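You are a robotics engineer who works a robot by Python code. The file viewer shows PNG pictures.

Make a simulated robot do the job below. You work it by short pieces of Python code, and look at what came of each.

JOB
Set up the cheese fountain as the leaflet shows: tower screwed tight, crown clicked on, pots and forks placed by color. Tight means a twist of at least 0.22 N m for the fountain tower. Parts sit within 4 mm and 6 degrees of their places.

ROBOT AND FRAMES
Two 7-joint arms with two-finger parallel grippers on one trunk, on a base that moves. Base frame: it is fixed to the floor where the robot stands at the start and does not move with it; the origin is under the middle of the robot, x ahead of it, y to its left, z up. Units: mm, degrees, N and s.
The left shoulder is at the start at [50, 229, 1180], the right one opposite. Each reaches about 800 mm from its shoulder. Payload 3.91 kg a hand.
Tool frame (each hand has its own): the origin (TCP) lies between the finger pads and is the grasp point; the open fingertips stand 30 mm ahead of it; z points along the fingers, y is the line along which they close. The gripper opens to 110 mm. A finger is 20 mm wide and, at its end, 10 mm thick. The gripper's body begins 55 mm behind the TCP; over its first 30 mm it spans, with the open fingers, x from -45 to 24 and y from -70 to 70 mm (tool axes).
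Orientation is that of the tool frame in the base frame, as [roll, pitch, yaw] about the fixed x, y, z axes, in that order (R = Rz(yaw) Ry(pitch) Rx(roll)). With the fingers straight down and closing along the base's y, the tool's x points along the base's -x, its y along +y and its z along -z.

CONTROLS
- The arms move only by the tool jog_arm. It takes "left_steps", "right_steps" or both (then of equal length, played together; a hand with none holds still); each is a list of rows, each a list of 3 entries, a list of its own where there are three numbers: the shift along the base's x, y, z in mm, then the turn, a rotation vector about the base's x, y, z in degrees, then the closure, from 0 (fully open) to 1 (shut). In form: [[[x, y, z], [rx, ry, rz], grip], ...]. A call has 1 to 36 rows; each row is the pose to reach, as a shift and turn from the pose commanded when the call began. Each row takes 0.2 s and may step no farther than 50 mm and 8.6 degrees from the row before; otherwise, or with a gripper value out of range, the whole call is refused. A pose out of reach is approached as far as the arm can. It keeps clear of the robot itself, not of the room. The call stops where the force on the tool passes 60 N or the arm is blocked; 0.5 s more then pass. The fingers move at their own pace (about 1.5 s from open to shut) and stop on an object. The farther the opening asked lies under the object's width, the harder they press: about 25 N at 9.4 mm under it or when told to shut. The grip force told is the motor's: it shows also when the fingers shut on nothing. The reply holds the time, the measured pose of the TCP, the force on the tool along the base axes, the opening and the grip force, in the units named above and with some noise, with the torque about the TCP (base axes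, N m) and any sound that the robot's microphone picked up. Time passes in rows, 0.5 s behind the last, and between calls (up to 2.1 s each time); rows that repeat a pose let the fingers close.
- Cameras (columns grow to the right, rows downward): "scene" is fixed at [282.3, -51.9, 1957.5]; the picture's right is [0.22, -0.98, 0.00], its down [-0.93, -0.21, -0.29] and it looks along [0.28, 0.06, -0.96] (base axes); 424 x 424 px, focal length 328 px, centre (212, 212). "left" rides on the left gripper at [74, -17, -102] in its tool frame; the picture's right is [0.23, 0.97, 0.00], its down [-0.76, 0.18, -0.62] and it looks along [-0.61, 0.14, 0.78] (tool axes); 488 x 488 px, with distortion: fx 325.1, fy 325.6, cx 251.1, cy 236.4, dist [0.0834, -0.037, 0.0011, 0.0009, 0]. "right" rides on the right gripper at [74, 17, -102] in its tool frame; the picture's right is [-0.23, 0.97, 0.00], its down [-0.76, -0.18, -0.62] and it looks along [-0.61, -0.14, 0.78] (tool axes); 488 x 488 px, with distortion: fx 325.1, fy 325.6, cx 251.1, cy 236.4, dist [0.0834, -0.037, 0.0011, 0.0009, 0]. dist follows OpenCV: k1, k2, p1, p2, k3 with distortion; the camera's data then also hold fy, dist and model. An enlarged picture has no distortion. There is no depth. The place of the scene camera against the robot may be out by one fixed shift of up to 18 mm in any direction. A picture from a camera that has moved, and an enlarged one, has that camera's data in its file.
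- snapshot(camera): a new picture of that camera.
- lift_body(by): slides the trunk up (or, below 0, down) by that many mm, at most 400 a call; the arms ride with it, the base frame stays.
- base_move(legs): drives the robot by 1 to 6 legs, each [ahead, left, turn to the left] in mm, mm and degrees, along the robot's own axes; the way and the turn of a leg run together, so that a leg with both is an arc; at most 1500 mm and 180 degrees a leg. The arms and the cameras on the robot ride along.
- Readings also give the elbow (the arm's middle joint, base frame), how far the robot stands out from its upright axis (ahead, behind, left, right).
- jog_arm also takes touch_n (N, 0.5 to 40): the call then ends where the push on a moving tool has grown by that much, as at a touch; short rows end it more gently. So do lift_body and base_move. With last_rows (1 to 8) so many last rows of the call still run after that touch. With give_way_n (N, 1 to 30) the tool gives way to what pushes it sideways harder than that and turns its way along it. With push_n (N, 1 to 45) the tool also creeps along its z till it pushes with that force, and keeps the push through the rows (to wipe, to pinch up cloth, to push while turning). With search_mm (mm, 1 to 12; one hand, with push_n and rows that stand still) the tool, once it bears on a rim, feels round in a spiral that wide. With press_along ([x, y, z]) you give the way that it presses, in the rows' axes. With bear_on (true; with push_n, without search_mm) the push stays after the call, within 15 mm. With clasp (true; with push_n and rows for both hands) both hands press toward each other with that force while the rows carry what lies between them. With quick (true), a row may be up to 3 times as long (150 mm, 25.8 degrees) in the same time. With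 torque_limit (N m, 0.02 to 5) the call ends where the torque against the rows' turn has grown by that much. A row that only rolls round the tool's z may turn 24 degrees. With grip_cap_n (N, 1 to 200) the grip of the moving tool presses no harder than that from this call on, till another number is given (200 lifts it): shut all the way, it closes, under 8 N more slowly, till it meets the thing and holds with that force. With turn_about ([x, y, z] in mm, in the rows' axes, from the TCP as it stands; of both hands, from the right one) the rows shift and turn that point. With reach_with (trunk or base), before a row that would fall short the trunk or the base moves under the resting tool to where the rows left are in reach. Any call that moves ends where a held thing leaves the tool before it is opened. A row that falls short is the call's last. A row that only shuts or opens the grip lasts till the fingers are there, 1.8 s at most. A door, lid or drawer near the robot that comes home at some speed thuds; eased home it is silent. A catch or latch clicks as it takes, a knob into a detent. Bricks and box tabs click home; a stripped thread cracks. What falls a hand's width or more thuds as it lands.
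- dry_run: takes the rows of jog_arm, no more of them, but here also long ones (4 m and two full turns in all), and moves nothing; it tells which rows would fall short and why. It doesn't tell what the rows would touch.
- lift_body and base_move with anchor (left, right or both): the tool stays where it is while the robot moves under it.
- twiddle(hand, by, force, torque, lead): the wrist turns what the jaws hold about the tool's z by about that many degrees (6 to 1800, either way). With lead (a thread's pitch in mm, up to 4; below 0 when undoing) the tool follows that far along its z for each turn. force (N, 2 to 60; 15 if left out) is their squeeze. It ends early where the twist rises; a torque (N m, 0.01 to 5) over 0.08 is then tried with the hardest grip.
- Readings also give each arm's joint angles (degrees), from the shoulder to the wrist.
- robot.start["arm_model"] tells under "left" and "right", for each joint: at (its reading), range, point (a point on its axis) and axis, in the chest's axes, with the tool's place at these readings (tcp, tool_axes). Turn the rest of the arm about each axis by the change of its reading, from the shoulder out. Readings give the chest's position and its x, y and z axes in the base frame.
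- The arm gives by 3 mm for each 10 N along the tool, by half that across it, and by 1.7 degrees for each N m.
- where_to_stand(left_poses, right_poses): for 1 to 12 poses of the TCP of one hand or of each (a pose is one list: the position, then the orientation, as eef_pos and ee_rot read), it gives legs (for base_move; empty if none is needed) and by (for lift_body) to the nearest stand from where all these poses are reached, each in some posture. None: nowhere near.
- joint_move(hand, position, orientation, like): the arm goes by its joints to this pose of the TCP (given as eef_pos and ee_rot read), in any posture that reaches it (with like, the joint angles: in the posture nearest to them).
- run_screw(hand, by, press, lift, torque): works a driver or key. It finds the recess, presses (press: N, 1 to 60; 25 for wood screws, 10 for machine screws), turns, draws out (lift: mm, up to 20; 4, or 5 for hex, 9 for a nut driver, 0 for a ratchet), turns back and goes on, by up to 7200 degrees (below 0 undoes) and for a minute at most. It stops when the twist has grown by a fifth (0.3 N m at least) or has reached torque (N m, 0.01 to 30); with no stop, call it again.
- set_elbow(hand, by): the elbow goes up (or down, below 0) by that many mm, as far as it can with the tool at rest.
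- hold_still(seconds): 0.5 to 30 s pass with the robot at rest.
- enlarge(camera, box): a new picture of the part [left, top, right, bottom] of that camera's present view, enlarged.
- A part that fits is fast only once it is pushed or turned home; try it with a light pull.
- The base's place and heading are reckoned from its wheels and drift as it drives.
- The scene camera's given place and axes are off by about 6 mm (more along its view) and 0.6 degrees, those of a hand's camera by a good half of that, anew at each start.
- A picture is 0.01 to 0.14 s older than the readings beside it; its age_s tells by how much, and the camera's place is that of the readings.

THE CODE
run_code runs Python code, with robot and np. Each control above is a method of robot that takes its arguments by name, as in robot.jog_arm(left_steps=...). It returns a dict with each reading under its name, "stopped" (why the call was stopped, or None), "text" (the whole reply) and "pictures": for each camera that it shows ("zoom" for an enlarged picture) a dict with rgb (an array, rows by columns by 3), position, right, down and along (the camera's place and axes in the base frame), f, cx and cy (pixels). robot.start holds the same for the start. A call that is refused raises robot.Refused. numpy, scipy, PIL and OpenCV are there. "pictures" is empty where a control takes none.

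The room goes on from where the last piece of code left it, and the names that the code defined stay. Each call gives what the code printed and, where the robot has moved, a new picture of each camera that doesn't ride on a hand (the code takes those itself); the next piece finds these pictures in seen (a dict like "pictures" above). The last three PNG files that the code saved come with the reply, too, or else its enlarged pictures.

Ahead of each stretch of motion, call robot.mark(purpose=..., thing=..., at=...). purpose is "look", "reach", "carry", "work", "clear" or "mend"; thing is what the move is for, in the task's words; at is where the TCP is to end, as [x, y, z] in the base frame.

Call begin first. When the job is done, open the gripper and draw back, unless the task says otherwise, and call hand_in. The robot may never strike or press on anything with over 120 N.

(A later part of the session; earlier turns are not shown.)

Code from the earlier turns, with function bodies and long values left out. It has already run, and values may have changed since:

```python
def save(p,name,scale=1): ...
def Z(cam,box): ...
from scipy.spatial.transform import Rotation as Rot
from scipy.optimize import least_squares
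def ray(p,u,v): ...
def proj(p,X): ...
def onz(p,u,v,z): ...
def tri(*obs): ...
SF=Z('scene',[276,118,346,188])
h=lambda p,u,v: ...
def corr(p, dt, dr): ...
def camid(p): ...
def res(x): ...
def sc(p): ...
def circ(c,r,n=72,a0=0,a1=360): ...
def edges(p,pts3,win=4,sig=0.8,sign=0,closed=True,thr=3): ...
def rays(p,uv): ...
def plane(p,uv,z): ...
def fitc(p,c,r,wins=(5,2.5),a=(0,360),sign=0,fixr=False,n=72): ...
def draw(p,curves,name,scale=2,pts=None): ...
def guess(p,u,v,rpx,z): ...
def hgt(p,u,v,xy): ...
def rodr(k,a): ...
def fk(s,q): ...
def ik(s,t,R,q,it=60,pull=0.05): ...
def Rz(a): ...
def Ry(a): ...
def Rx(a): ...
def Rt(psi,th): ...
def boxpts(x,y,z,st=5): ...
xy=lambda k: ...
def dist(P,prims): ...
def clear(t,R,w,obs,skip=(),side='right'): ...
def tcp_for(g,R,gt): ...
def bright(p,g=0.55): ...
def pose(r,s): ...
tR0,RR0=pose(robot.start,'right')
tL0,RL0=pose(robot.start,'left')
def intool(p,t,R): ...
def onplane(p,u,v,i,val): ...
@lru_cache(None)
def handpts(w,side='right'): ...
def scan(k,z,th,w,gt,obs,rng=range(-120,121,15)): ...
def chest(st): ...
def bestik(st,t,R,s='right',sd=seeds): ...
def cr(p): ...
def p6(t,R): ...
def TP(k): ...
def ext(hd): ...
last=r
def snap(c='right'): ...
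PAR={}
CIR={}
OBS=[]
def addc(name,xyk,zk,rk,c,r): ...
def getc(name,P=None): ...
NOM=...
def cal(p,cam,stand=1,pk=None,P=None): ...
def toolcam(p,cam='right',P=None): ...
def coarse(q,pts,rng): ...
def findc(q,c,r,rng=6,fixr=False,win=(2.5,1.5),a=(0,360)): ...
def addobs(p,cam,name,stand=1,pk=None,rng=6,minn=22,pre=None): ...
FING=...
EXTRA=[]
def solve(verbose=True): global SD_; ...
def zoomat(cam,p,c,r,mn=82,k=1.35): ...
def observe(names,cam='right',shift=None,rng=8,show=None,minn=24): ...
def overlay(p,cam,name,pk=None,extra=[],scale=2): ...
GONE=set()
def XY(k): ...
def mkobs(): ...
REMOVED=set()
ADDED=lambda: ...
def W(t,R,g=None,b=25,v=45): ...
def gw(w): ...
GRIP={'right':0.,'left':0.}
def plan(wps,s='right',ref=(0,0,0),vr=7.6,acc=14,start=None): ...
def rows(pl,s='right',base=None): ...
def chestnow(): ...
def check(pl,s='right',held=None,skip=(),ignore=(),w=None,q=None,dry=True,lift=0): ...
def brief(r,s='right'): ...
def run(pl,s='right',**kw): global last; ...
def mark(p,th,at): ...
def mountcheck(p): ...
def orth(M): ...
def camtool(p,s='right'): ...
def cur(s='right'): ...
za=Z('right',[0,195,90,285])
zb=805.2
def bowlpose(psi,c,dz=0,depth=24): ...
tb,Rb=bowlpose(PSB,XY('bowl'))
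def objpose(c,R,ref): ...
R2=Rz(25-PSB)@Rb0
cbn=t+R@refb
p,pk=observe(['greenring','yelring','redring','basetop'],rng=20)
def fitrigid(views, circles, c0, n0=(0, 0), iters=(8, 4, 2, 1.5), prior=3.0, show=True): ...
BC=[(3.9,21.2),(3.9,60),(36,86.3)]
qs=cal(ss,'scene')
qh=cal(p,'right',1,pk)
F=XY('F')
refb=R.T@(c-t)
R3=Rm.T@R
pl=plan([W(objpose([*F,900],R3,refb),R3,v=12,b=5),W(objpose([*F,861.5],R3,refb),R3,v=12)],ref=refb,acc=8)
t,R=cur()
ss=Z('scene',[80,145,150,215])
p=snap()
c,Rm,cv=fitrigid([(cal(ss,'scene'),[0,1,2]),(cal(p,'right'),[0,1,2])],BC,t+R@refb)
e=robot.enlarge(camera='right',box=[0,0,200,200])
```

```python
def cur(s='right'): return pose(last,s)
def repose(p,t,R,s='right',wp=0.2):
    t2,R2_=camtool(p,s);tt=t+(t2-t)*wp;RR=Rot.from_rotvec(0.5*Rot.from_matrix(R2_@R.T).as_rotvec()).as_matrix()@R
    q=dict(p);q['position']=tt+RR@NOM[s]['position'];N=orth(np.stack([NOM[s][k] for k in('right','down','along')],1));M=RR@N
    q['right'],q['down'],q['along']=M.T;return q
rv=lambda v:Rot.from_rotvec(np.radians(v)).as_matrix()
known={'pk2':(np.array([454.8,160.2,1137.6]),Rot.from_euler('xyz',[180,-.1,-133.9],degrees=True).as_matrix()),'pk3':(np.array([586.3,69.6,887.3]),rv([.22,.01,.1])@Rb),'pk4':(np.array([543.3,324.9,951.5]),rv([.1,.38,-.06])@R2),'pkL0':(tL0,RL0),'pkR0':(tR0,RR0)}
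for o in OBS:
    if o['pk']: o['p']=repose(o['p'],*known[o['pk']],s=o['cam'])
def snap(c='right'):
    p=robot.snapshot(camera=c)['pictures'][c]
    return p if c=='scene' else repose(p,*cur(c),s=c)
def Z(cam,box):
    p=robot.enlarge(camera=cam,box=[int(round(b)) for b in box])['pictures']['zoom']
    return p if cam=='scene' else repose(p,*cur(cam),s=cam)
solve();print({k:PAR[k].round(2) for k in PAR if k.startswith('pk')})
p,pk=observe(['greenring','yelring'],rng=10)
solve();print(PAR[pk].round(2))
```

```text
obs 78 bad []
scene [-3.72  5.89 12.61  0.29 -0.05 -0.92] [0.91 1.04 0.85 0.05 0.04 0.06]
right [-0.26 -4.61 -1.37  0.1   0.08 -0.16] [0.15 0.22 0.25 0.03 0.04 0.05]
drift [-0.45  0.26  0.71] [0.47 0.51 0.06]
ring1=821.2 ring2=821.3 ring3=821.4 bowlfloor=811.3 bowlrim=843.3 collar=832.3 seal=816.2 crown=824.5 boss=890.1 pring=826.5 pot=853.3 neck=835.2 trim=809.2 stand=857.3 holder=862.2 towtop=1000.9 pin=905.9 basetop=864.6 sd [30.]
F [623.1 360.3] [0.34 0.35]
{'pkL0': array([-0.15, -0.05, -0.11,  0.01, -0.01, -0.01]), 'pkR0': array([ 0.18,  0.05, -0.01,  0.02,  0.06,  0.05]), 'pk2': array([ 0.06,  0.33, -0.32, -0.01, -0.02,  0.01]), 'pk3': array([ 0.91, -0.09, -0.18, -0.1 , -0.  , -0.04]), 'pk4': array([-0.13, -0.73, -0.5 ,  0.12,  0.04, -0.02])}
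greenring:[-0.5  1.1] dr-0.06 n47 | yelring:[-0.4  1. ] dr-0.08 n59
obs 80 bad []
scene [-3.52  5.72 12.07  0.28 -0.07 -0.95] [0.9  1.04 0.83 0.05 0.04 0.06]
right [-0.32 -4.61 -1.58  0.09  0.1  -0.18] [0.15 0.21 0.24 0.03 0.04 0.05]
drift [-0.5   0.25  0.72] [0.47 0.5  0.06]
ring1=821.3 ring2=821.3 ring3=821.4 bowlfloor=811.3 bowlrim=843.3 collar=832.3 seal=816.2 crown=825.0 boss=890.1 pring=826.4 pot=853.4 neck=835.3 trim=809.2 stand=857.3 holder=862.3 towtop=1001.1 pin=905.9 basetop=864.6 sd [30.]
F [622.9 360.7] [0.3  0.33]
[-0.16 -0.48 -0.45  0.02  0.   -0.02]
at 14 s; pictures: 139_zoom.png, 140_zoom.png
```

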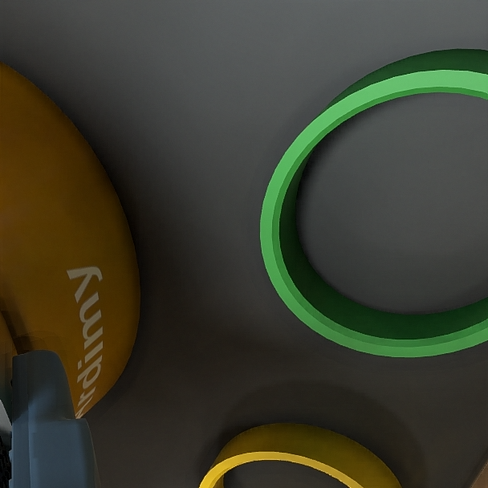

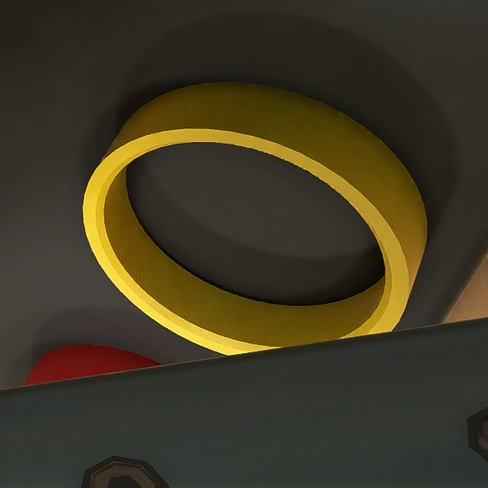

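```python
import inspect
PKS=np.array([.8,.8,.8,.1,.1,.1])
def solve(verbose=True):
    ks=list(PAR);sz=[len(PAR[k]) for k in ks];off=np.r_[0,np.cumsum(sz)];N=off[-1]
    terms=[]
    for o in OBS:
        a,b,c=CIR[o['name']];dep=['xy:'+a,'z:'+b,'r:'+c,o['cam']]+([o['pk']] if o['pk'] else [])+(['drift'] if o['stand']==0 and o['cam']!='scene' else [])
        def f(P,o=o):
            c,r=getc(o['name'],P);X=plane(cal(o['p'],o['cam'],o['stand'],o['pk'],P),o['e'],c[2]);return (np.linalg.norm(X[:,:2]-c[:2],axis=1)-r)/o['sig']
        terms.append((dep,f))
    for cam,L in FING.items():
        for p,cs,es in L:
            def f(P,p=p,cs=cs,es=es,cam=cam):
                q=toolcam(p,cam,P);w=P['padw'][0];out=[]
                for (u,v),sx,sy in cs: X=onplane(q,u/2,v/2,1,55*sy);out+=[(X[0]-sx*w)/.4,(X[2]-30)/.6]
                for (u,v),sx,sy in es: X=onplane(q,u/2,v/2,1,55*sy);out+=[(X[0]-sx*w)/.5]
                return np.array(out)
            terms.append(([cam,'padw'],f))
    terms+=EXTRA
    pri={'scene':[12,12,12,.7,.7,.7],'left':[3,3,3,.3,.3,.3],'right':[3,3,3,.3,.3,.3],'drift':[6,6,1.]}
    for k in ks:
        if k in pri: terms.append(([k],lambda P,k=k:P[k]/pri[k]))
        elif k.startswith('pk'): terms.append(([k],lambda P,k=k:P[k]/PKS))
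        else: terms.append(([k],lambda P,k=k,v=PAR[k].copy():(P[k]-v)/30))
    P={k:v.copy() for k,v in PAR.items()}
    for it in range(5):
        H=np.zeros((N,N));g=np.zeros(N);rs=[]
        for dep,f in terms:
            r0=f(P);rs.append(r0);idx=[];J=[]
            for k in dep:
                i=ks.index(k)
                for j in range(sz[i]):
                    P[k][j]+=1e-3;J.append((f(P)-r0)/1e-3);P[k][j]-=1e-3;idx.append(off[i]+j)
            J=np.array(J).T;w=1/(1+(r0/2.0)**2) if (it>0 and len(r0)>8) else np.ones(len(r0))
            H[np.ix_(idx,idx)]+=J.T@(J*w[:,None]);g[idx]+=J.T@(w*r0)
        dx=-np.linalg.solve(H,g)
        for i,k in enumerate(ks):P[k]+=dx[off[i]:off[i+1]]
        if np.abs(dx).max()<.03 and it>0:break
    PAR.update(P);sd=np.sqrt(np.diag(np.linalg.inv(H)));global SD_,zb;SD_={k:sd[off[i]:off[i+1]] for i,k in enumerate(ks)}
    zb=PAR['z:neck'][0]-28
    bad=[(o['name'],o['cam'],o['pk'],round(float(np.sqrt(np.mean(r**2))),1)) for o,r in zip(OBS,rs) if np.sqrt(np.mean(r**2))>.8];print('obs',len(OBS),'bad',bad,'zb',round(zb,1),'F',PAR['xy:F'].round(1),'right',PAR['right'].round(2))
    if verbose: print(' '.join(f"{k[2:]}={PAR[k][0]:.1f}" for k in ks if k.startswith('z:')))
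def truetool(p,pk):
    q=cal(p,'right',1,pk);m=toolcam(p);M=np.stack([q[k] for k in('right','down','along')],1);N=np.stack([m[k] for k in('right','down','along')],1)
    R=M@N.T;return q['position']-R@m['position'],R
ERR=[np.zeros(3),np.eye(3)]
def rawcur(s='right'): return pose(last,s)
def cur(s='right'):
    t,R=rawcur(s);return (t+ERR[0],ERR[1]@R) if s=='right' else (t,R)
def snap(c='right'):
    p=robot.snapshot(camera=c)['pictures'][c];return p if c=='scene' else repose(p,*rawcur(c),s=c)
def Z(cam,box):
    p=robot.enlarge(camera=cam,box=[int(round(b)) for b in box])['pictures']['zoom'];return p if cam=='scene' else repose(p,*rawcur(cam),s=cam)
def locate(p,pk):
    t,R=truetool(p,pk);t0,R0_=rawcur();ERR[0]=t-t0;ERR[1]=R@R0_.T;print('local error',ERR[0].round(2),np.degrees(Rot.from_matrix(ERR[1]).as_rotvec()).round(2),'sd',SD_[pk].round(2))
def run(pl,s='right',**kw):
    global last
    out=None
    while pl:
        n=len(pl);k=n if n<=36 else int(np.ceil(n/np.ceil(n/36)));part,pl=pl[:k],pl[k:]
        out=robot.jog_arm(**{s+'_steps':rows(part,s)},**kw);last=out;GRIP[s]=part[-1][2];brief(out,s)
        t,R=cur(s);print('  err',(t-part[-1][0]).round(1),np.degrees(Rot.from_matrix(R@part[-1][1].T).as_rotvec()).round(2))
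        if out['stopped']: break
    return out
solve();print({k:PAR[k].round(2) for k in PAR if k.startswith('pk')});print({k[2:]:round(PAR[k][0]*2,1) for k in PAR if k.startswith('r:')})
locate(p,pk)
_q=cal(SF,'scene');AUG=onz(_q,397/2,351/2,zb)[:2];print('auger',AUG,hgt(_q,569,56,AUG),XY('seal'),XY('bluestand'))
print(tri(h(_q,413,321),h(cal(repose(za,*known['pk3']),'right',1,'pk3'),571,425)))
```

```text
obs 80 bad [] zb 806.2 F [623.5 360.6] right [-0.1  -4.79 -0.47  0.15  0.03 -0.09]
ring1=820.2 ring2=820.2 ring3=820.1 bowlfloor=810.2 bowlrim=842.2 collar=831.2 seal=815.2 crown=825.3 boss=890.1 pring=825.6 pot=852.3 neck=834.2 trim=808.2 stand=856.1 holder=861.3 towtop=999.8 pin=905.9 basetop=863.6
{'pkL0': array([-0.11,  0.03, -0.3 ,  0.01,  0.01, -0.03]), 'pkR0': array([ 0.18,  0.16, -0.08,  0.02,  0.04,  0.07]), 'pk2': array([ 0.46,  0.42, -0.24, -0.04, -0.03,  0.01]), 'pk3': array([ 1.92, -0.33, -0.54, -0.11, -0.03, -0.07]), 'pk4': array([-0.44, -0.69, -0.48,  0.18,  0.12,  0.01]), 'pk5': array([-0.29, -0.97, -0.94,  0.01,  0.01, -0.03])}
{'ring': np.float64(42.0), 'bowlhole': np.float64(42.4), 'bowlfloor': np.float64(119.6), 'bowlrim': np.float64(172.2), 'collar': np.float64(56.0), 'seal': np.float64(58.0), 'crown': np.float64(54.2), 'boss': np.float64(37.6), 'pring': np.float64(58.1), 'pot': np.float64(48.1), 'neck': np.float64(40.0), 't1rim': np.float64(128.0), 't2rim': np.float64(106.1), 't3rim': np.float64(83.9), 't4rim': np.float64(62.6), 'stand': np.float64(22.0), 'holder': np.float64(18.1), 'towin': np.float64(21.9), 'pin': np.float64(5.7), 'basetop': np.float64(116.1)}
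local error [ 0.93 -1.18 -0.09] [ 0.01  0.02 -0.02] sd [0.48 0.49 0.5  0.08 0.08 0.08]
auger [ 966.30454654 -274.09635652] (np.float64(975.5), 0.5) [ 910.23185973 -290.04380043] [ 857.50279185 -312.38340507]
(array([ 965.7073921 , -273.55760092,  826.29137158]), [0.14538214236003946, 0.1453821423599182])
at 14 s; pictures: none, as the robot has not moved
```

```python
AUG=np.array([965.8,-273.6]);PAR['z:boss'][0]=891.6
def mkobs():
    F=XY('F')
    O={'tower':[(XY('tower'),28,28,zb,zb+25),(XY('tower'),14.5,14.5,zb+25,zb+194)],
    'auger':[(AUG,10.4,10.4,zb,zb+170)],'seal':[(XY('seal'),29,29,zb,zb+9)],'crown':[(XY('crown'),20,27.2,zb,zb+24)],
    'base':[(F,66,62,810,863.6),(F,20,20,863,891.6),(F,3.5,3.5,891,906)]}
    O['bowl']=[(F+84*np.array([np.cos(a),np.sin(a)]),2.5,2.5,895,899.6) for a in np.radians(np.arange(0,360,6))]
    for k,R_ in (('t1',64),('t2',53),('t3',42),('t4',31.3)): O[k]=[(XY(k),R_,20,zb,zb+18),(XY(k),20,20,zb+18,zb+28)]
    for k in ('ring1','ring2','ring3'): O[k]=[(XY(k),21,21,zb,zb+14)]
    for k in ('bluepot','greenpot','yelpot','redpot'): O[k]=[(XY(k),24,24,zb,zb+47)]
    for k in ('red','yel','green','blue'):
        O[k+'stand']=[(XY(k+'stand'),11,11,zb,zb+50)];O[k+'fork']=[(XY(k+'stand'),2.5,2.5,zb+50,zb+105),(XY(k+'stand'),8,9,zb+105,zb+161)]
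        O[k+'h']=[(XY(k+'h'),9,9,810,861.3)];O[k+'ring']=[(XY(k+'ring'),29,29,810,825.6)]
    for k in REMOVED: O.pop(k,None)
    O.update(ADDED());return O
_d0=dist
def dist(P,prims):
    if len(prims)>20:
        c=np.mean([p[0] for p in prims],0);return float((np.hypot(np.linalg.norm(P[:,:2]-c,axis=1)-84,P[:,2]-897)-2.6).min())
    return _d0(P,prims)
for k in('bowlhole','bowlfloor','bowlrim'):GONE.add(k)
def cornerpose(c,z,psi,th,past=0.5):
    # lowest fingertip corner at height z, just past the axis c
    R=Rt(psi,th);d=np.array([np.cos(np.radians(psi)),np.sin(np.radians(psi)),0])
    return np.r_[c,z]+past*d-R@np.array([-9.5,0,30]),R
t,R=cur()
ts,Rs=cornerpose(XY('seal'),zb+1.6,-70.3,47)
hov=ts-Rs[:,2]*48
pl0=[(t,R,gw(16))]
GRIP['right']=gw(16)
pl=plan([W(t-R[:,2]*48,R,gw(16),b=14,v=30),W([590,270,1020],Rz(-15)@R,gw(30),b=60),W([840,-130,975],Rs,gw(63),b=60),W(hov,Rs,gw(63))])
q=check(pl0+pl,skip=('bowl',))
check(plan([W(ts,Rs,gw(63),v=15)],start=(hov,Rs)),q=q,w=63,dry=False,skip=('seal',));GRIP['right']=1.
```

```text
22 rows; ik err 0.0 margin 13 q_end [  78.   73. -115.   56.   59.  -72.  -63.] elbow [ 604. -204. 1149.] | fing/bluestand:17.9@21 fing/base:18.4@0 fing/auger:18.8@21 fing/bluefork:26.4@21 fing/seal:31.0@21 fing/board:34.0@21
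dry: every row is in reach
5 rows; ik err 0.0 margin 34 q_end [  66.   69. -107.   43.   62.  -64.  -68.] elbow [ 605. -189. 1121.] | fing/board:1.2@4 fing/bluestand:2.2@4 fing/auger:3.4@4 body/bluefork:18.0@4 fing/bluefork:19.1@4 body/t3:20.3@4
at 14 s; pictures: scene
```

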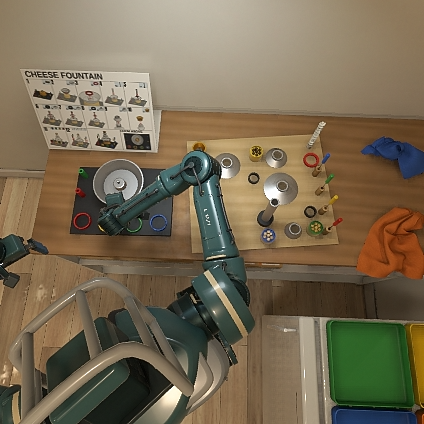

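```python
t,R=cur();back=t-R[:,2]*45
mark('clear','bowl',back);GRIP['right']=gw(16)
run([(t,R,gw(16))]+plan([W(back,R,gw(16),v=35)],acc=22))
ERR[0]=np.zeros(3);ERR[1]=np.eye(3)
pl=plan([W([590,260,1020],Rz(-18)@R,gw(30),b=60),W([840,-130,975],Rs,gw(63),b=60),W(hov,Rs,gw(63))]);check(pl,dry=False)
mark('reach','red seal',ts);run(pl)
p,pk=observe(['seal','bluestand','greenstand','t3neck','t1neck','t1rim'],rng=14);solve(False);locate(p,pk)
overlay(p,'right','a.png',pk,extra=[circ([*AUG,zb],9),circ([*AUG,zb+20],9)])
```

```text
t 15.4 stop None tcp [526.2 309.5 942.2] w 15.5 gf 0.0 F [-0.1, 0.6, -0.7] T [0.0, -0.01, 0.02] q [98.7, 25.3, -115.2, 114.0, 55.4, -80.8, 28.0] elb [602.7, 49.5, 1214.6] chest [121.6, 44.9, 1180.2]
  >> right joints allow a turn about the tool's z of: [220.0, -210.0]
  err [ 3.2 -1.9 -0.1] [0.09 0.04 0.1 ]
20 rows; ik err 0.0 margin 13 q_end [  78.   73. -115.   56.   59.  -72.  -63.] elbow [ 604. -204. 1150.] | fing/bluestand:17.9@19 fing/auger:18.8@19 fing/bowl:22.5@0 fing/bluefork:26.4@19 fing/seal:31.0@19 fing/board:34.0@19
t 19.9 stop None tcp [ 891.7 -243.   870.2] w 62.5 gf 0.1 F [1.0, 0.2, 0.4] T [-0.02, -0.01, 0.0] q [84.7, 72.3, -124.8, 56.9, 62.4, -70.8, -61.6] elb [605.6, -199.6, 1156.8] chest [121.8, 46.2, 1179.4]
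  >> right joints allow a turn about the tool's z of: [230.0, -110.0]
  err [-1.7 -0.1  2.2] [-0.07 -0.1   0.07]
seal:[-2.3 -1.8] dr0.13 n70 | bluestand:miss | greenstand:out | t3neck:miss | t1neck:out | t1rim:out
obs 81 bad [] zb 806.5 F [623.7 360.1] right [ 0.11 -4.72 -0.49  0.18 -0.04 -0.02]
local error [ 0.87  0.59 -0.73] [ 0.04 -0.02  0.02] sd [0.69 0.65 0.54 0.09 0.1  0.1 ]
at 20 s; pictures: scene, a.png
```

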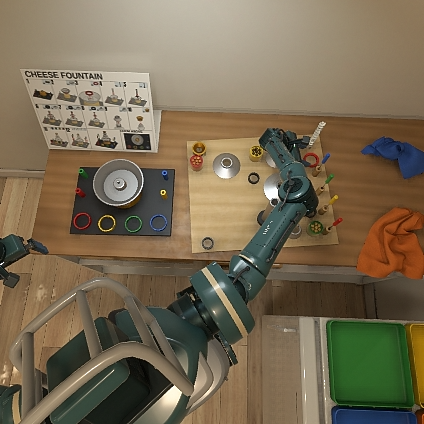

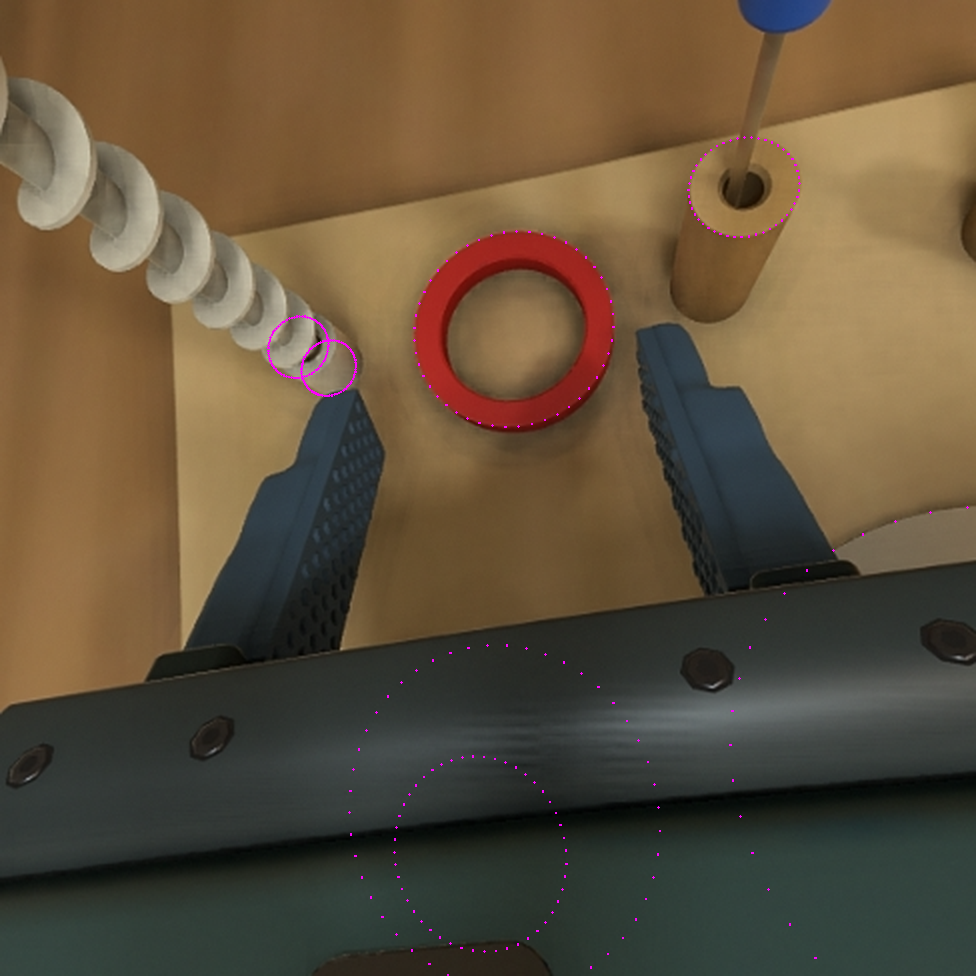

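```python
c,r=getc('bluestand');print(addobs(zoomat('right',p,c,r),'right','bluestand',1,pk,rng=0))
observe(['greenring','bluering'],cam='scene',rng=2)
solve(False);locate(p,pk)
def augxy():
    _q=cal(SF,'scene');return (onz(_q,397/2,351/2,zb)[:2]+onz(_q,413/2,321/2,zb+20)[:2])/2
AUG=augxy();print(AUG,XY('seal'))
zf=Z('right',[140,110,360,330]);m=toolcam(zf);w=last['right_width']
ts,Rs=cornerpose(XY('seal'),zb+1.6,-70.3,47)
def fingerlines(w): return [np.linspace([x,s*w/2,z0],[x2,s*w/2,z1],25) for s in(1,-1) for x,z0,x2,z1 in((9.5,30,-9.5,30),(9.5,30,9.5,-30),(-9.5,30,-9.5,-30))]
t,R=cur()
overlay(bright(zf,.7),'right','a.png',pk,extra=[f@R.T+t for f in fingerlines(w)]+[circ([*AUG,zb],9),circ([*AUG,zb+20],9)])
pl=plan([W(ts,Rs,gw(63),v=15)]);check(pl,w=63,dry=False,skip=('seal',));
```

```text
(array([ 855.50454402, -313.24182832,  856.38049302]), np.float64(11.015627944161496), 67, 0.006868686502256693)
greenring:[0. 0.] dr0.01 n72 | bluering:[ 0. -0.] dr-0.00 n72
obs 84 bad [] zb 806.6 F [623.6 360.1] right [ 0.1  -4.72 -0.49  0.18 -0.04 -0.02]
local error [ 0.88  0.58 -0.9 ] [ 0.03 -0.02  0.02] sd [0.68 0.65 0.5  0.09 0.09 0.09]
[ 964.24626975 -274.72034737] [ 908.40737158 -290.82470682]
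5 rows; ik err 0.0 margin 25 q_end [  69.   69. -114.   44.   65.  -63.  -67.] elbow [ 606. -189. 1126.] | fing/board:1.2@4 fing/bluestand:2.1@4 fing/auger:3.7@4 body/bluefork:17.9@4 fing/bluefork:19.0@4 body/t3:20.2@4
at 20 s; pictures: a.png
```

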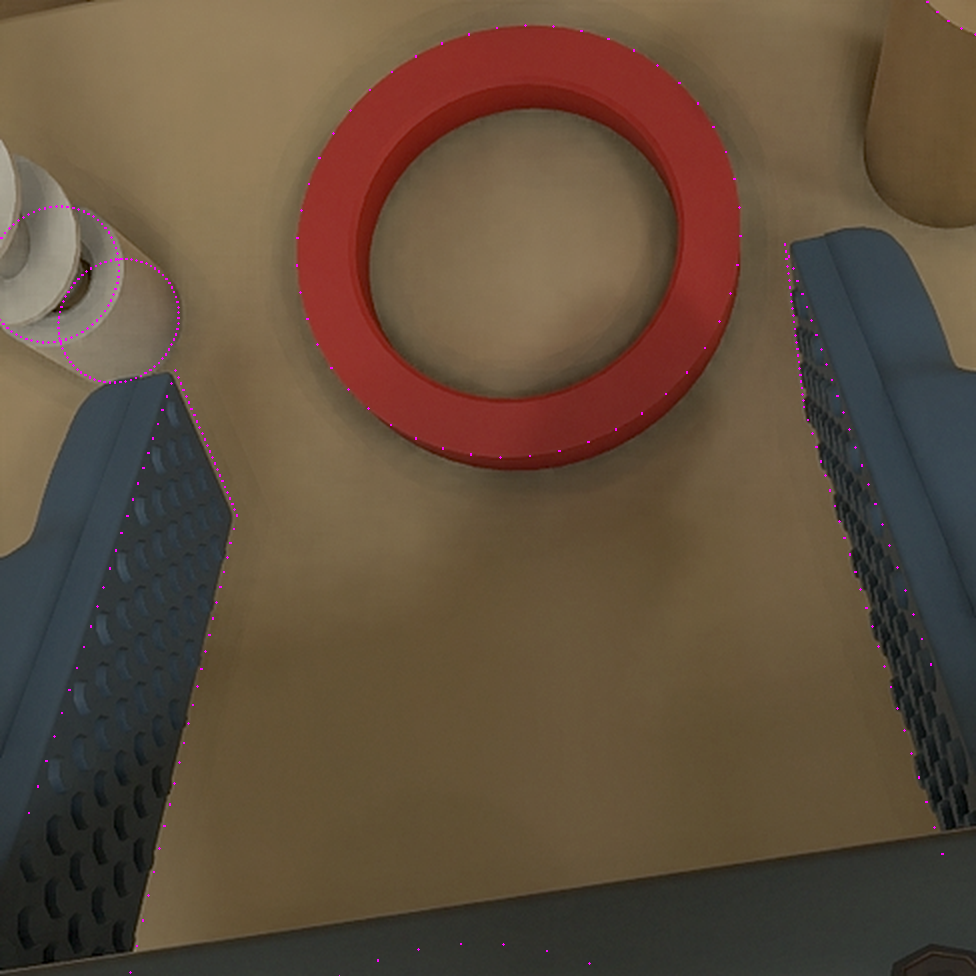

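```python
r=run(pl,touch_n=3)
p,pk=observe(['seal','bluestand'],rng=5);solve(False);locate(p,pk);t,R=cur();print('off',t-ts,'corner z',(t+R@[-9.5,0,30])[2]-zb,'seal in tool',R.T@(np.r_[XY('seal'),zb+9]-t))
overlay(p,'right','a.png',pk)
```

```text
t 22.7 stop stopped in row 5 (right hand): the force on the tool changed by as much as was asked; the commanded pose now lies on the row's line, as far along as the tool got tcp [ 902.  -275.3  835.5] w 62.5 gf 0.0 F [-0.2, -0.1, 3.2] T [-0.06, 0.02, 0.0] q [74.6, 68.2, -124.0, 44.7, 68.8, -61.7, -65.3] elb [609.3, -184.0, 1133.2] chest [121.5, 46.3, 1179.4]
  >> right joints allow a turn about the tool's z of: [240.0, -100.0] / stopped in row 5 (right hand): the force on the tool changed by as much as was asked; the commanded pose now lies on the row's line, as far along as the tool got
  err [-0.5  2.  -1. ] [-0.23 -0.18  0.19]
seal:[-0.1  0. ] dr-0.18 n62 | bluestand:[0.4 0.4] dr-0.11 n61
obs 86 bad [] zb 806.4 F [623.6 360.1] right [ 0.09 -4.74 -0.48  0.18 -0.04 -0.02]
local error [ 0.25 -0.06  0.79] [ 0.01 -0.01 -0.08] sd [0.55 0.53 0.42 0.09 0.09 0.09]
off [-1.11546003  1.37866612  0.70802905] corner z 2.5979207594494937 seal in tool [-4.00199519 -0.56824175 26.51868678]
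at 23 s; pictures: scene, a.png
```

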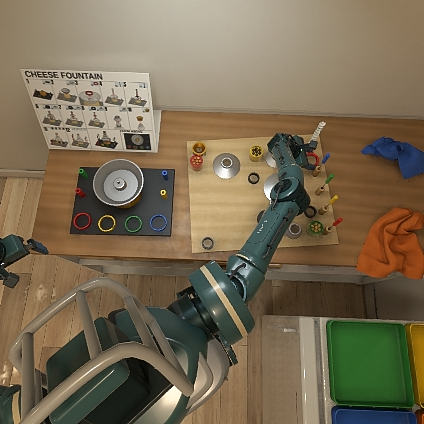

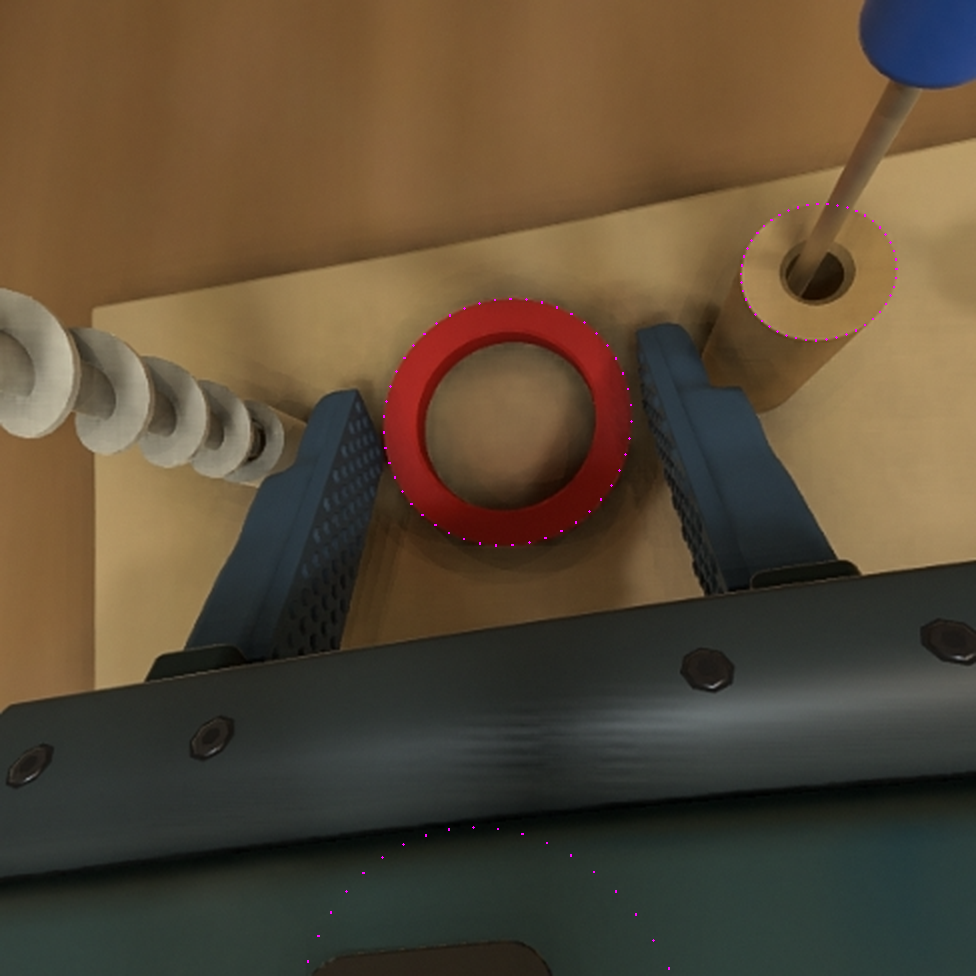

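```python
t,R=cur();tg=t+np.array([0.2,-0.8,0.9])
r=run([(tg,R,gw(62)),(tg,R,gw(44))])
p=snap();t,R=cur()
SC_=[(9,29)]
def heldfit(circles,c0,box=None,extra_views=[],iters=(5,2.5,1.5),prior=3.0,name='a.png',idx=None,g=1.0):
    # pose of the held part from the hand camera; returns ref point and axis in the tool frame
    t,R=cur();p=snap();c,r=np.array(c0)+[0,0,circles[0][0]],circles[0][1]
    z=Z('right',box) if box else zoomat('right',p,c,r,k=1.5)
    m=toolcam(z);q=dict(m);q['position']=t+R@m['position']
    for k in('right','down','along'):q[k]=R@m[k]
    c,Rm,cv=fitrigid([(q,idx or range(len(circles)))]+extra_views,circles,np.array(c0,float),iters=iters,prior=prior)
    if name: draw(bright(q,g),cv,name)
    return R.T@(c-t),R.T@Rm[:,2],c,Rm
ref,ax,c,Rm=heldfit(SC_,[*XY('seal'),zb],prior=.5);print(ref,ax)
```

```text
t 23.4 stop None tcp [ 902.1 -275.2  835.7] w 56.7 gf 24.6 F [-0.2, -0.5, 0.4] T [0.01, -0.01, -0.01] q [74.6, 68.2, -123.7, 44.3, 69.5, -61.9, -65.7] elb [607.4, -182.2, 1130.2] chest [121.8, 46.2, 1179.3]
  >> right joints allow a turn about the tool's z of: [240.0, -100.0]
  err [-0.1  0.9 -0.7] [ 0.61  0.36 -0.65]
fit [ 9.0809e+02 -2.9107e+02  8.0616e+02 -1.4000e-01 -1.1000e+00] inliers 69 / 70
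[-10.48206039  -0.2717995   33.06280428] [ 0.72039174  0.01842494 -0.69332263]
at 23 s; pictures: scene, a.png
```

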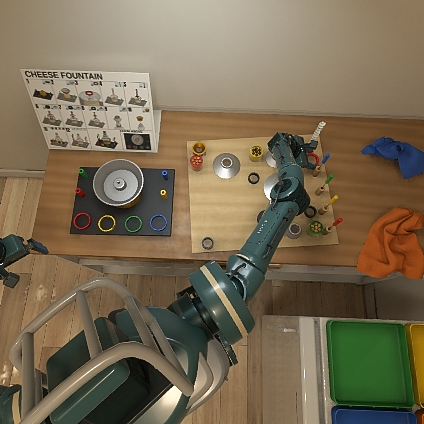

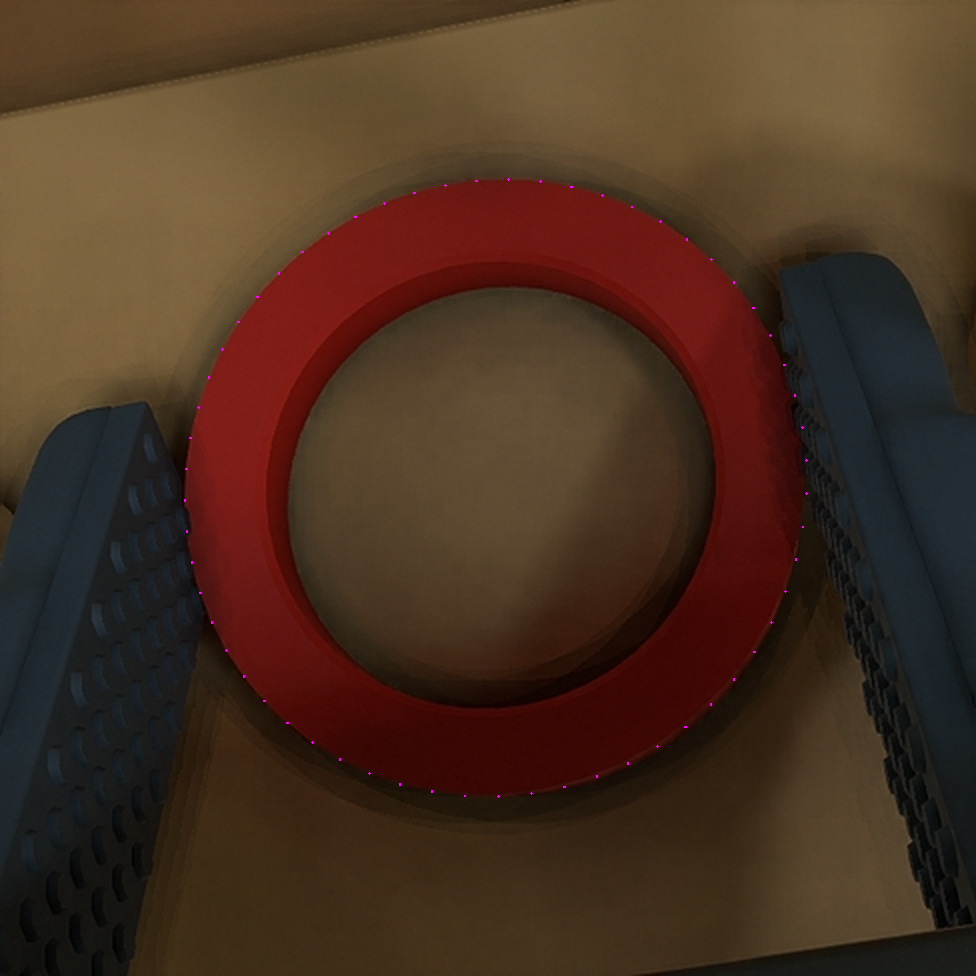

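```python
REMOVED.add('seal');GONE.add('seal')
def heldpts(ref,R,prof): return np.concatenate([(circ([0,0,dz],r,20))@R+ref for dz,r in prof])
t,R=cur();c=t+R@ref;F=XY('F');Rp=Rt(30,47)
hp=heldpts(ref,R,[(0,29),(9,29)])
d=R[:,2]*[1,1,0];d/=np.linalg.norm(d)
pl=plan([W(t+[0,0,12]-2*d,R,b=8,v=15),W(t+[0,0,70]-55*d,R,b=30,v=35),W(objpose([800,-40,950],Rt(-45,47),ref),Rt(-45,47),b=70),W(objpose([*F,945],Rp,ref),Rp,b=25),W(objpose([*F,911],Rp,ref),Rp,v=18)],ref=ref)
q=check(pl,held=hp,w=57)
check(plan([W(objpose([*F,868],Rp,ref),Rp,v=15)],start=pl[-1][:2]),q=q,w=64,dry=False);
```

```text
21 rows; ik err 0.0 margin 12 q_end [  85.   31. -104.  103.   34.  -80.  -79.] elbow [ 615.   21. 1151.] | fing/bluestand:7.1@0 fing/auger:9.1@0 fing/board:10.9@0 held/bluestand:17.4@0 fing/bluefork:17.6@0 held/auger:19.3@0
dry: every row is in reach
4 rows; ik err 0.0 margin 36 q_end [  79.   30. -104.  100.   28.  -78.  -78.] elbow [ 610.   24. 1122.] | body/bowl:4.5@3 fing/base:6.8@3 fing/bowl:21.2@3 body/base:47.0@3 fing/board:64.1@3 body/greenring:79.4@3
at 23 s; pictures: scene
```

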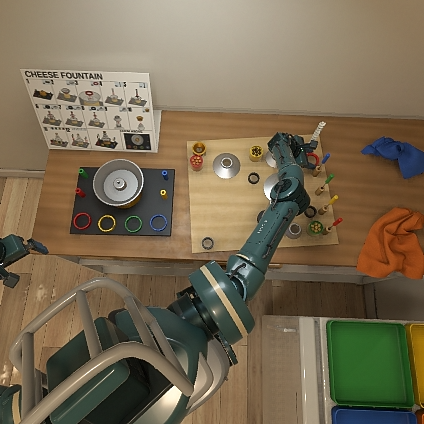

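```python
mark('carry','red seal',objpose([*F,868],Rp,ref));run(pl)
p=snap();overlay(p,'right','a.png')
ss=Z('scene',[84,150,154,220]);save(ss,'b.png',2)
```

```text
t 28.0 stop None tcp [607.9 349.3 940. ] w 56.7 gf 24.8 F [1.3, -0.3, 0.0] T [-0.04, -0.01, 0.02] q [91.1, 29.9, -111.3, 103.9, 36.5, -76.6, -74.5] elb [616.3, 24.7, 1172.6] chest [121.9, 45.9, 1176.1]
  >> right joints allow a turn about the tool's z of: [320.0, -120.0]
  err [-0.9 -2.1 -0.4] [ 0.27 -0.32  0.29]
at 28 s; pictures: scene, a.png, b.png
```

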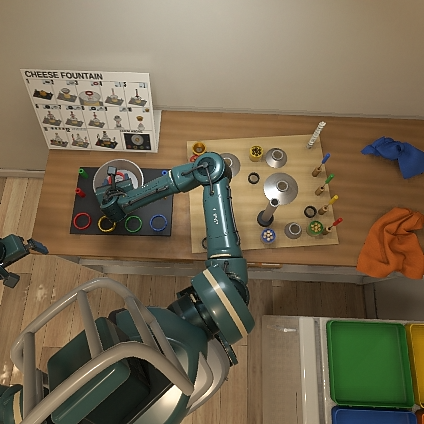

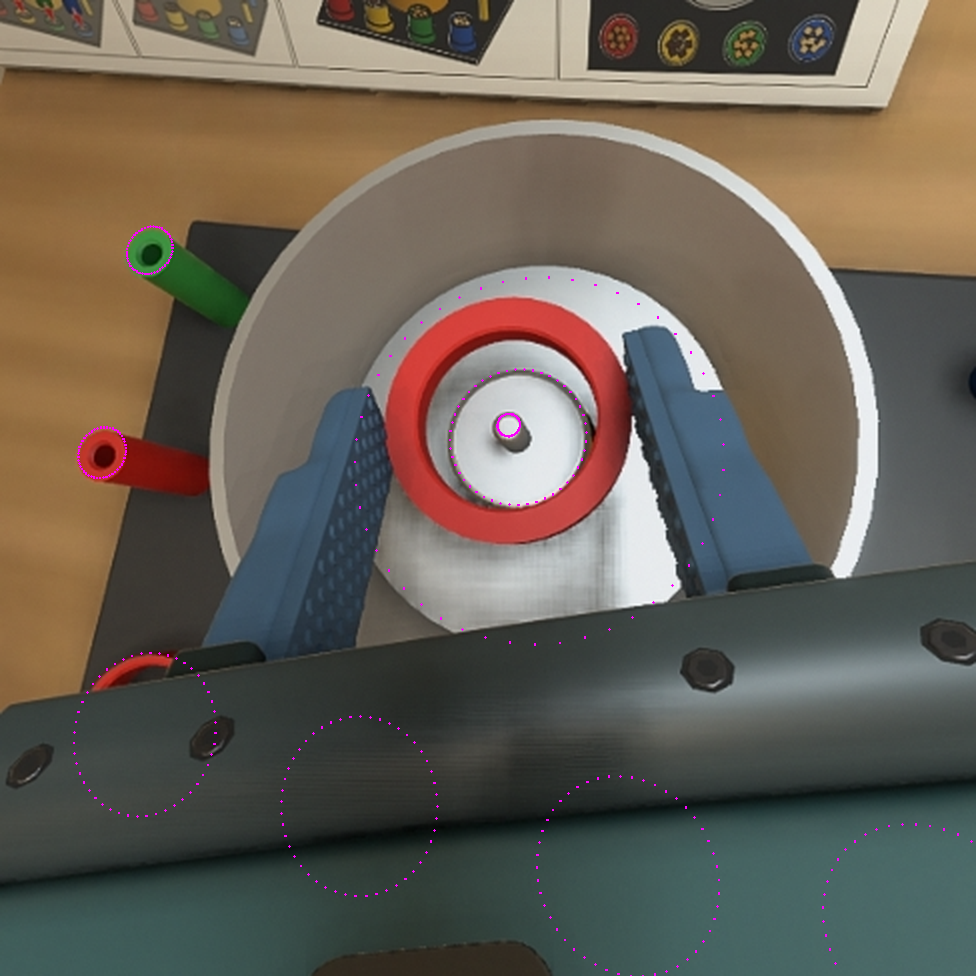

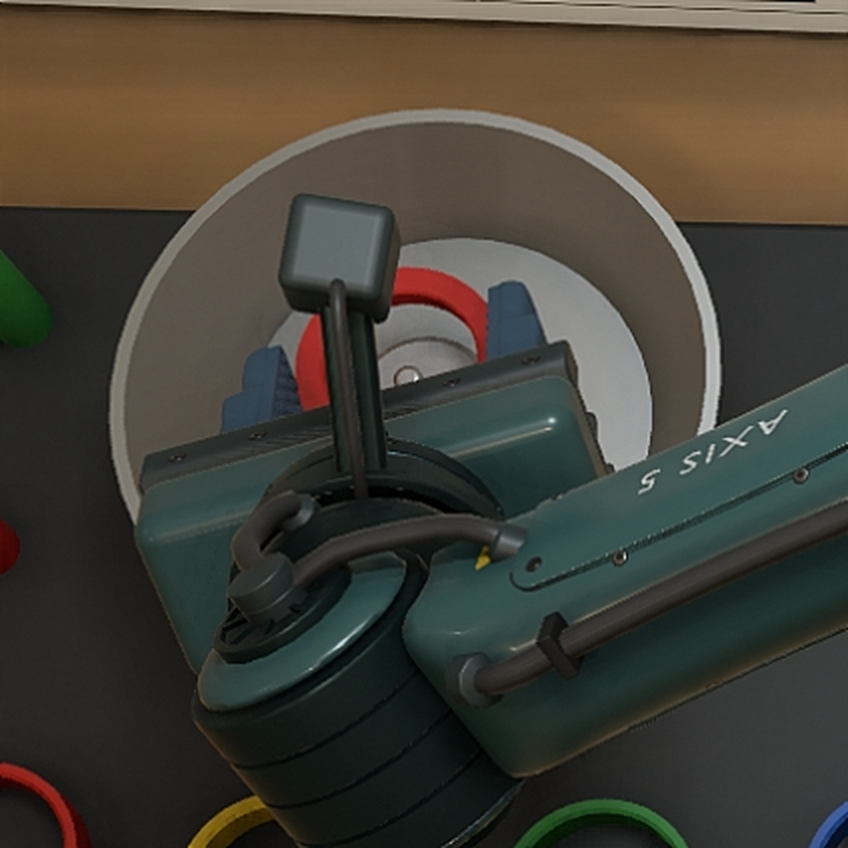

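```python
addc('b2rim','bowl2','b2rim','bowlrim',[F[0]+.7,F[1]-.4,899.6],86.1);addc('b2floor','bowl2','b2floor','bowlfloor',[F[0]+.7,F[1]-.4,867.6],59.8)
print(addobs(ss,'scene','b2rim',rng=2),addobs(ss,'scene','b2floor',rng=2))
p,pk=observe(['greenh','redh','b2rim','b2floor'],rng=6);solve();locate(p,pk);F=XY('F');print(XY('bowl2')-F)
zz=Z('right',[215,175,300,260]);q=cal(zz,'right',1,pk)
print('pin',findc(q,[*F,906],2.5,4)[:2],'boss',findc(q,[*F,891.6],17.8,4)[:2]);overlay(zz,'right','b.png',pk)
t,R=cur();ref,ax,c,Rm=heldfit([(9,29)],t+R@ref,prior=1.);print(ref,ax,c[:2]-F)
```

```text
(array([624.77658031, 360.13766385, 899.6       ]), np.float64(86.07572385368654), 47, 0.05342365301855523) (array([624.9923295 , 360.06275327, 867.6       ]), np.float64(59.629902275600145), 33, 0.09414810736659618)
greenh:[-1.  -0.3] dr-0.03 n71 | redh:[-0.9 -0.4] dr-0.04 n71 | b2rim:[-0.3  0.2] dr-0.22 n46 | b2floor:[-0.2  0.2] dr-0.13 n38
obs 92 bad [] zb 806.4 F [623.4 360.1] right [ 0.08 -4.78 -0.49  0.18 -0.04 -0.01]
ring1=820.3 ring2=820.4 ring3=820.3 bowlfloor=810.3 bowlrim=842.3 collar=831.4 seal=815.4 crown=826.9 boss=891.6 pring=825.6 pot=852.4 neck=834.4 trim=808.3 stand=856.4 holder=861.4 towtop=1000.0 pin=905.9 basetop=863.7 b2rim=899.4 b2floor=867.4
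local error [ 1.    0.53 -0.06] [ 0.05 -0.07 -0.04] sd [0.47 0.49 0.44 0.08 0.08 0.06]
[1.2864761  0.05892976]
pin (array([623.75409281, 360.2130942 , 906.        ]), np.float64(2.515565522173708)) boss (array([623.58338154, 359.96189403, 891.6       ]), np.float64(17.833853631621192))
fit [623.67 358.84 909.58   2.23  -1.34] inliers 64 / 66
[-10.68960342  -0.27293252  33.27244255] [ 0.70946192  0.02055312 -0.704444  ] [ 0.22663356 -1.23482698]
at 28 s; pictures: b.png, a.png
```

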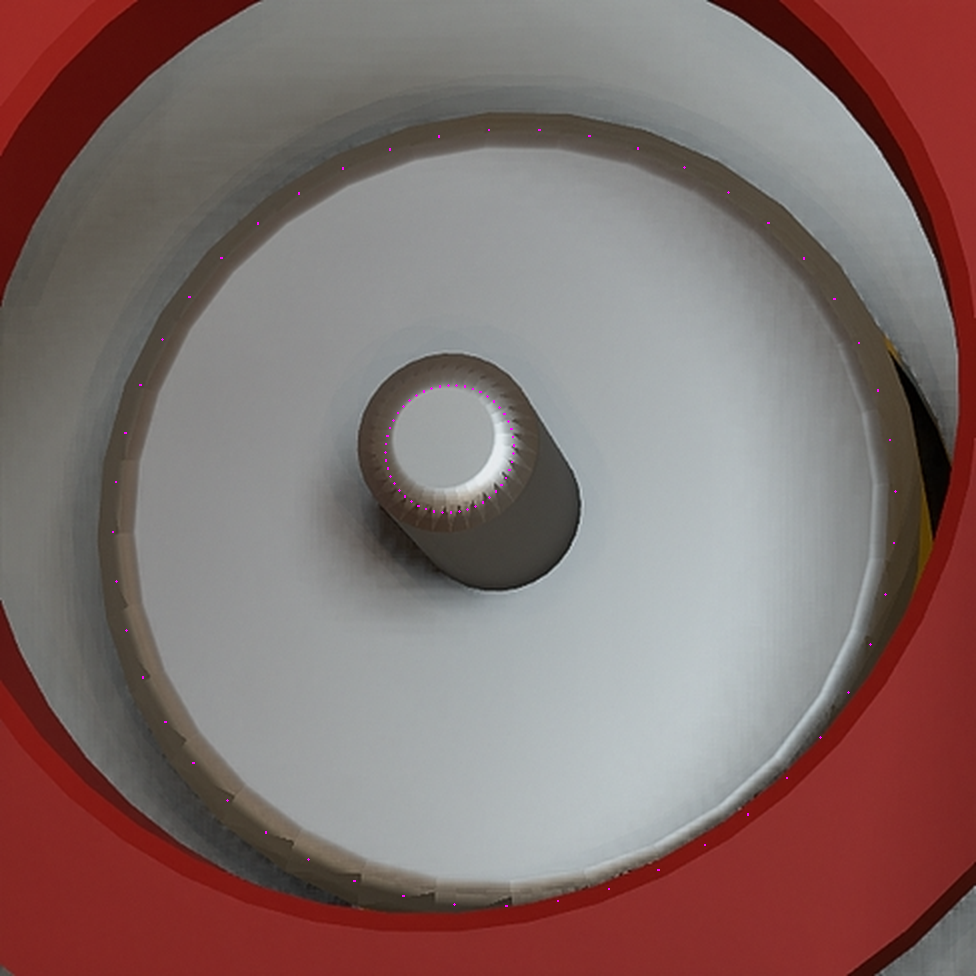

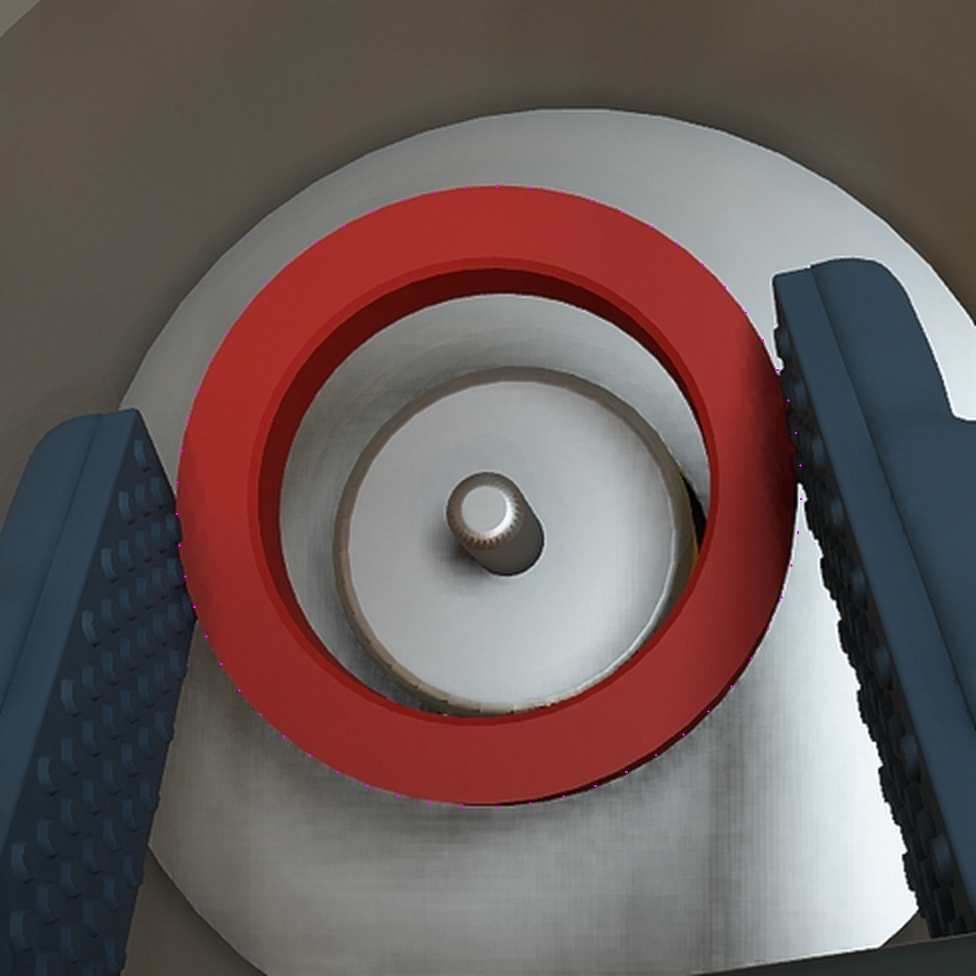

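```python
F=XY('F')+[.15,0];ref=np.array([-10.55,-.27,33.15])
pl=plan([W(objpose([*F,902],Rp,ref),Rp,v=10,b=3),W(objpose([*F,867.2],Rp,ref),Rp,v=12)],ref=ref,acc=8)
r=run(pl,touch_n=4);t,R=cur();print(t+R@ref)
p=snap();overlay(p,'right','a.png',pk)
```

```text
t 30.2 stop None tcp [609.7 352.  899.4] w 56.7 gf 25.4 F [-0.6, 0.1, 0.4] T [-0.01, 0.01, 0.0] q [86.4, 27.9, -112.9, 99.6, 33.0, -74.5, -72.4] elb [608.6, 34.9, 1149.7] chest [121.8, 45.9, 1176.1]
  >> right joints allow a turn about the tool's z of: [320.0, -120.0]
  err [1.7 1.2 1.8] [-0.35 -0.07 -0.31]
[625.40853967 361.02606895 868.9852614 ]
at 30 s; pictures: scene, a.png
```

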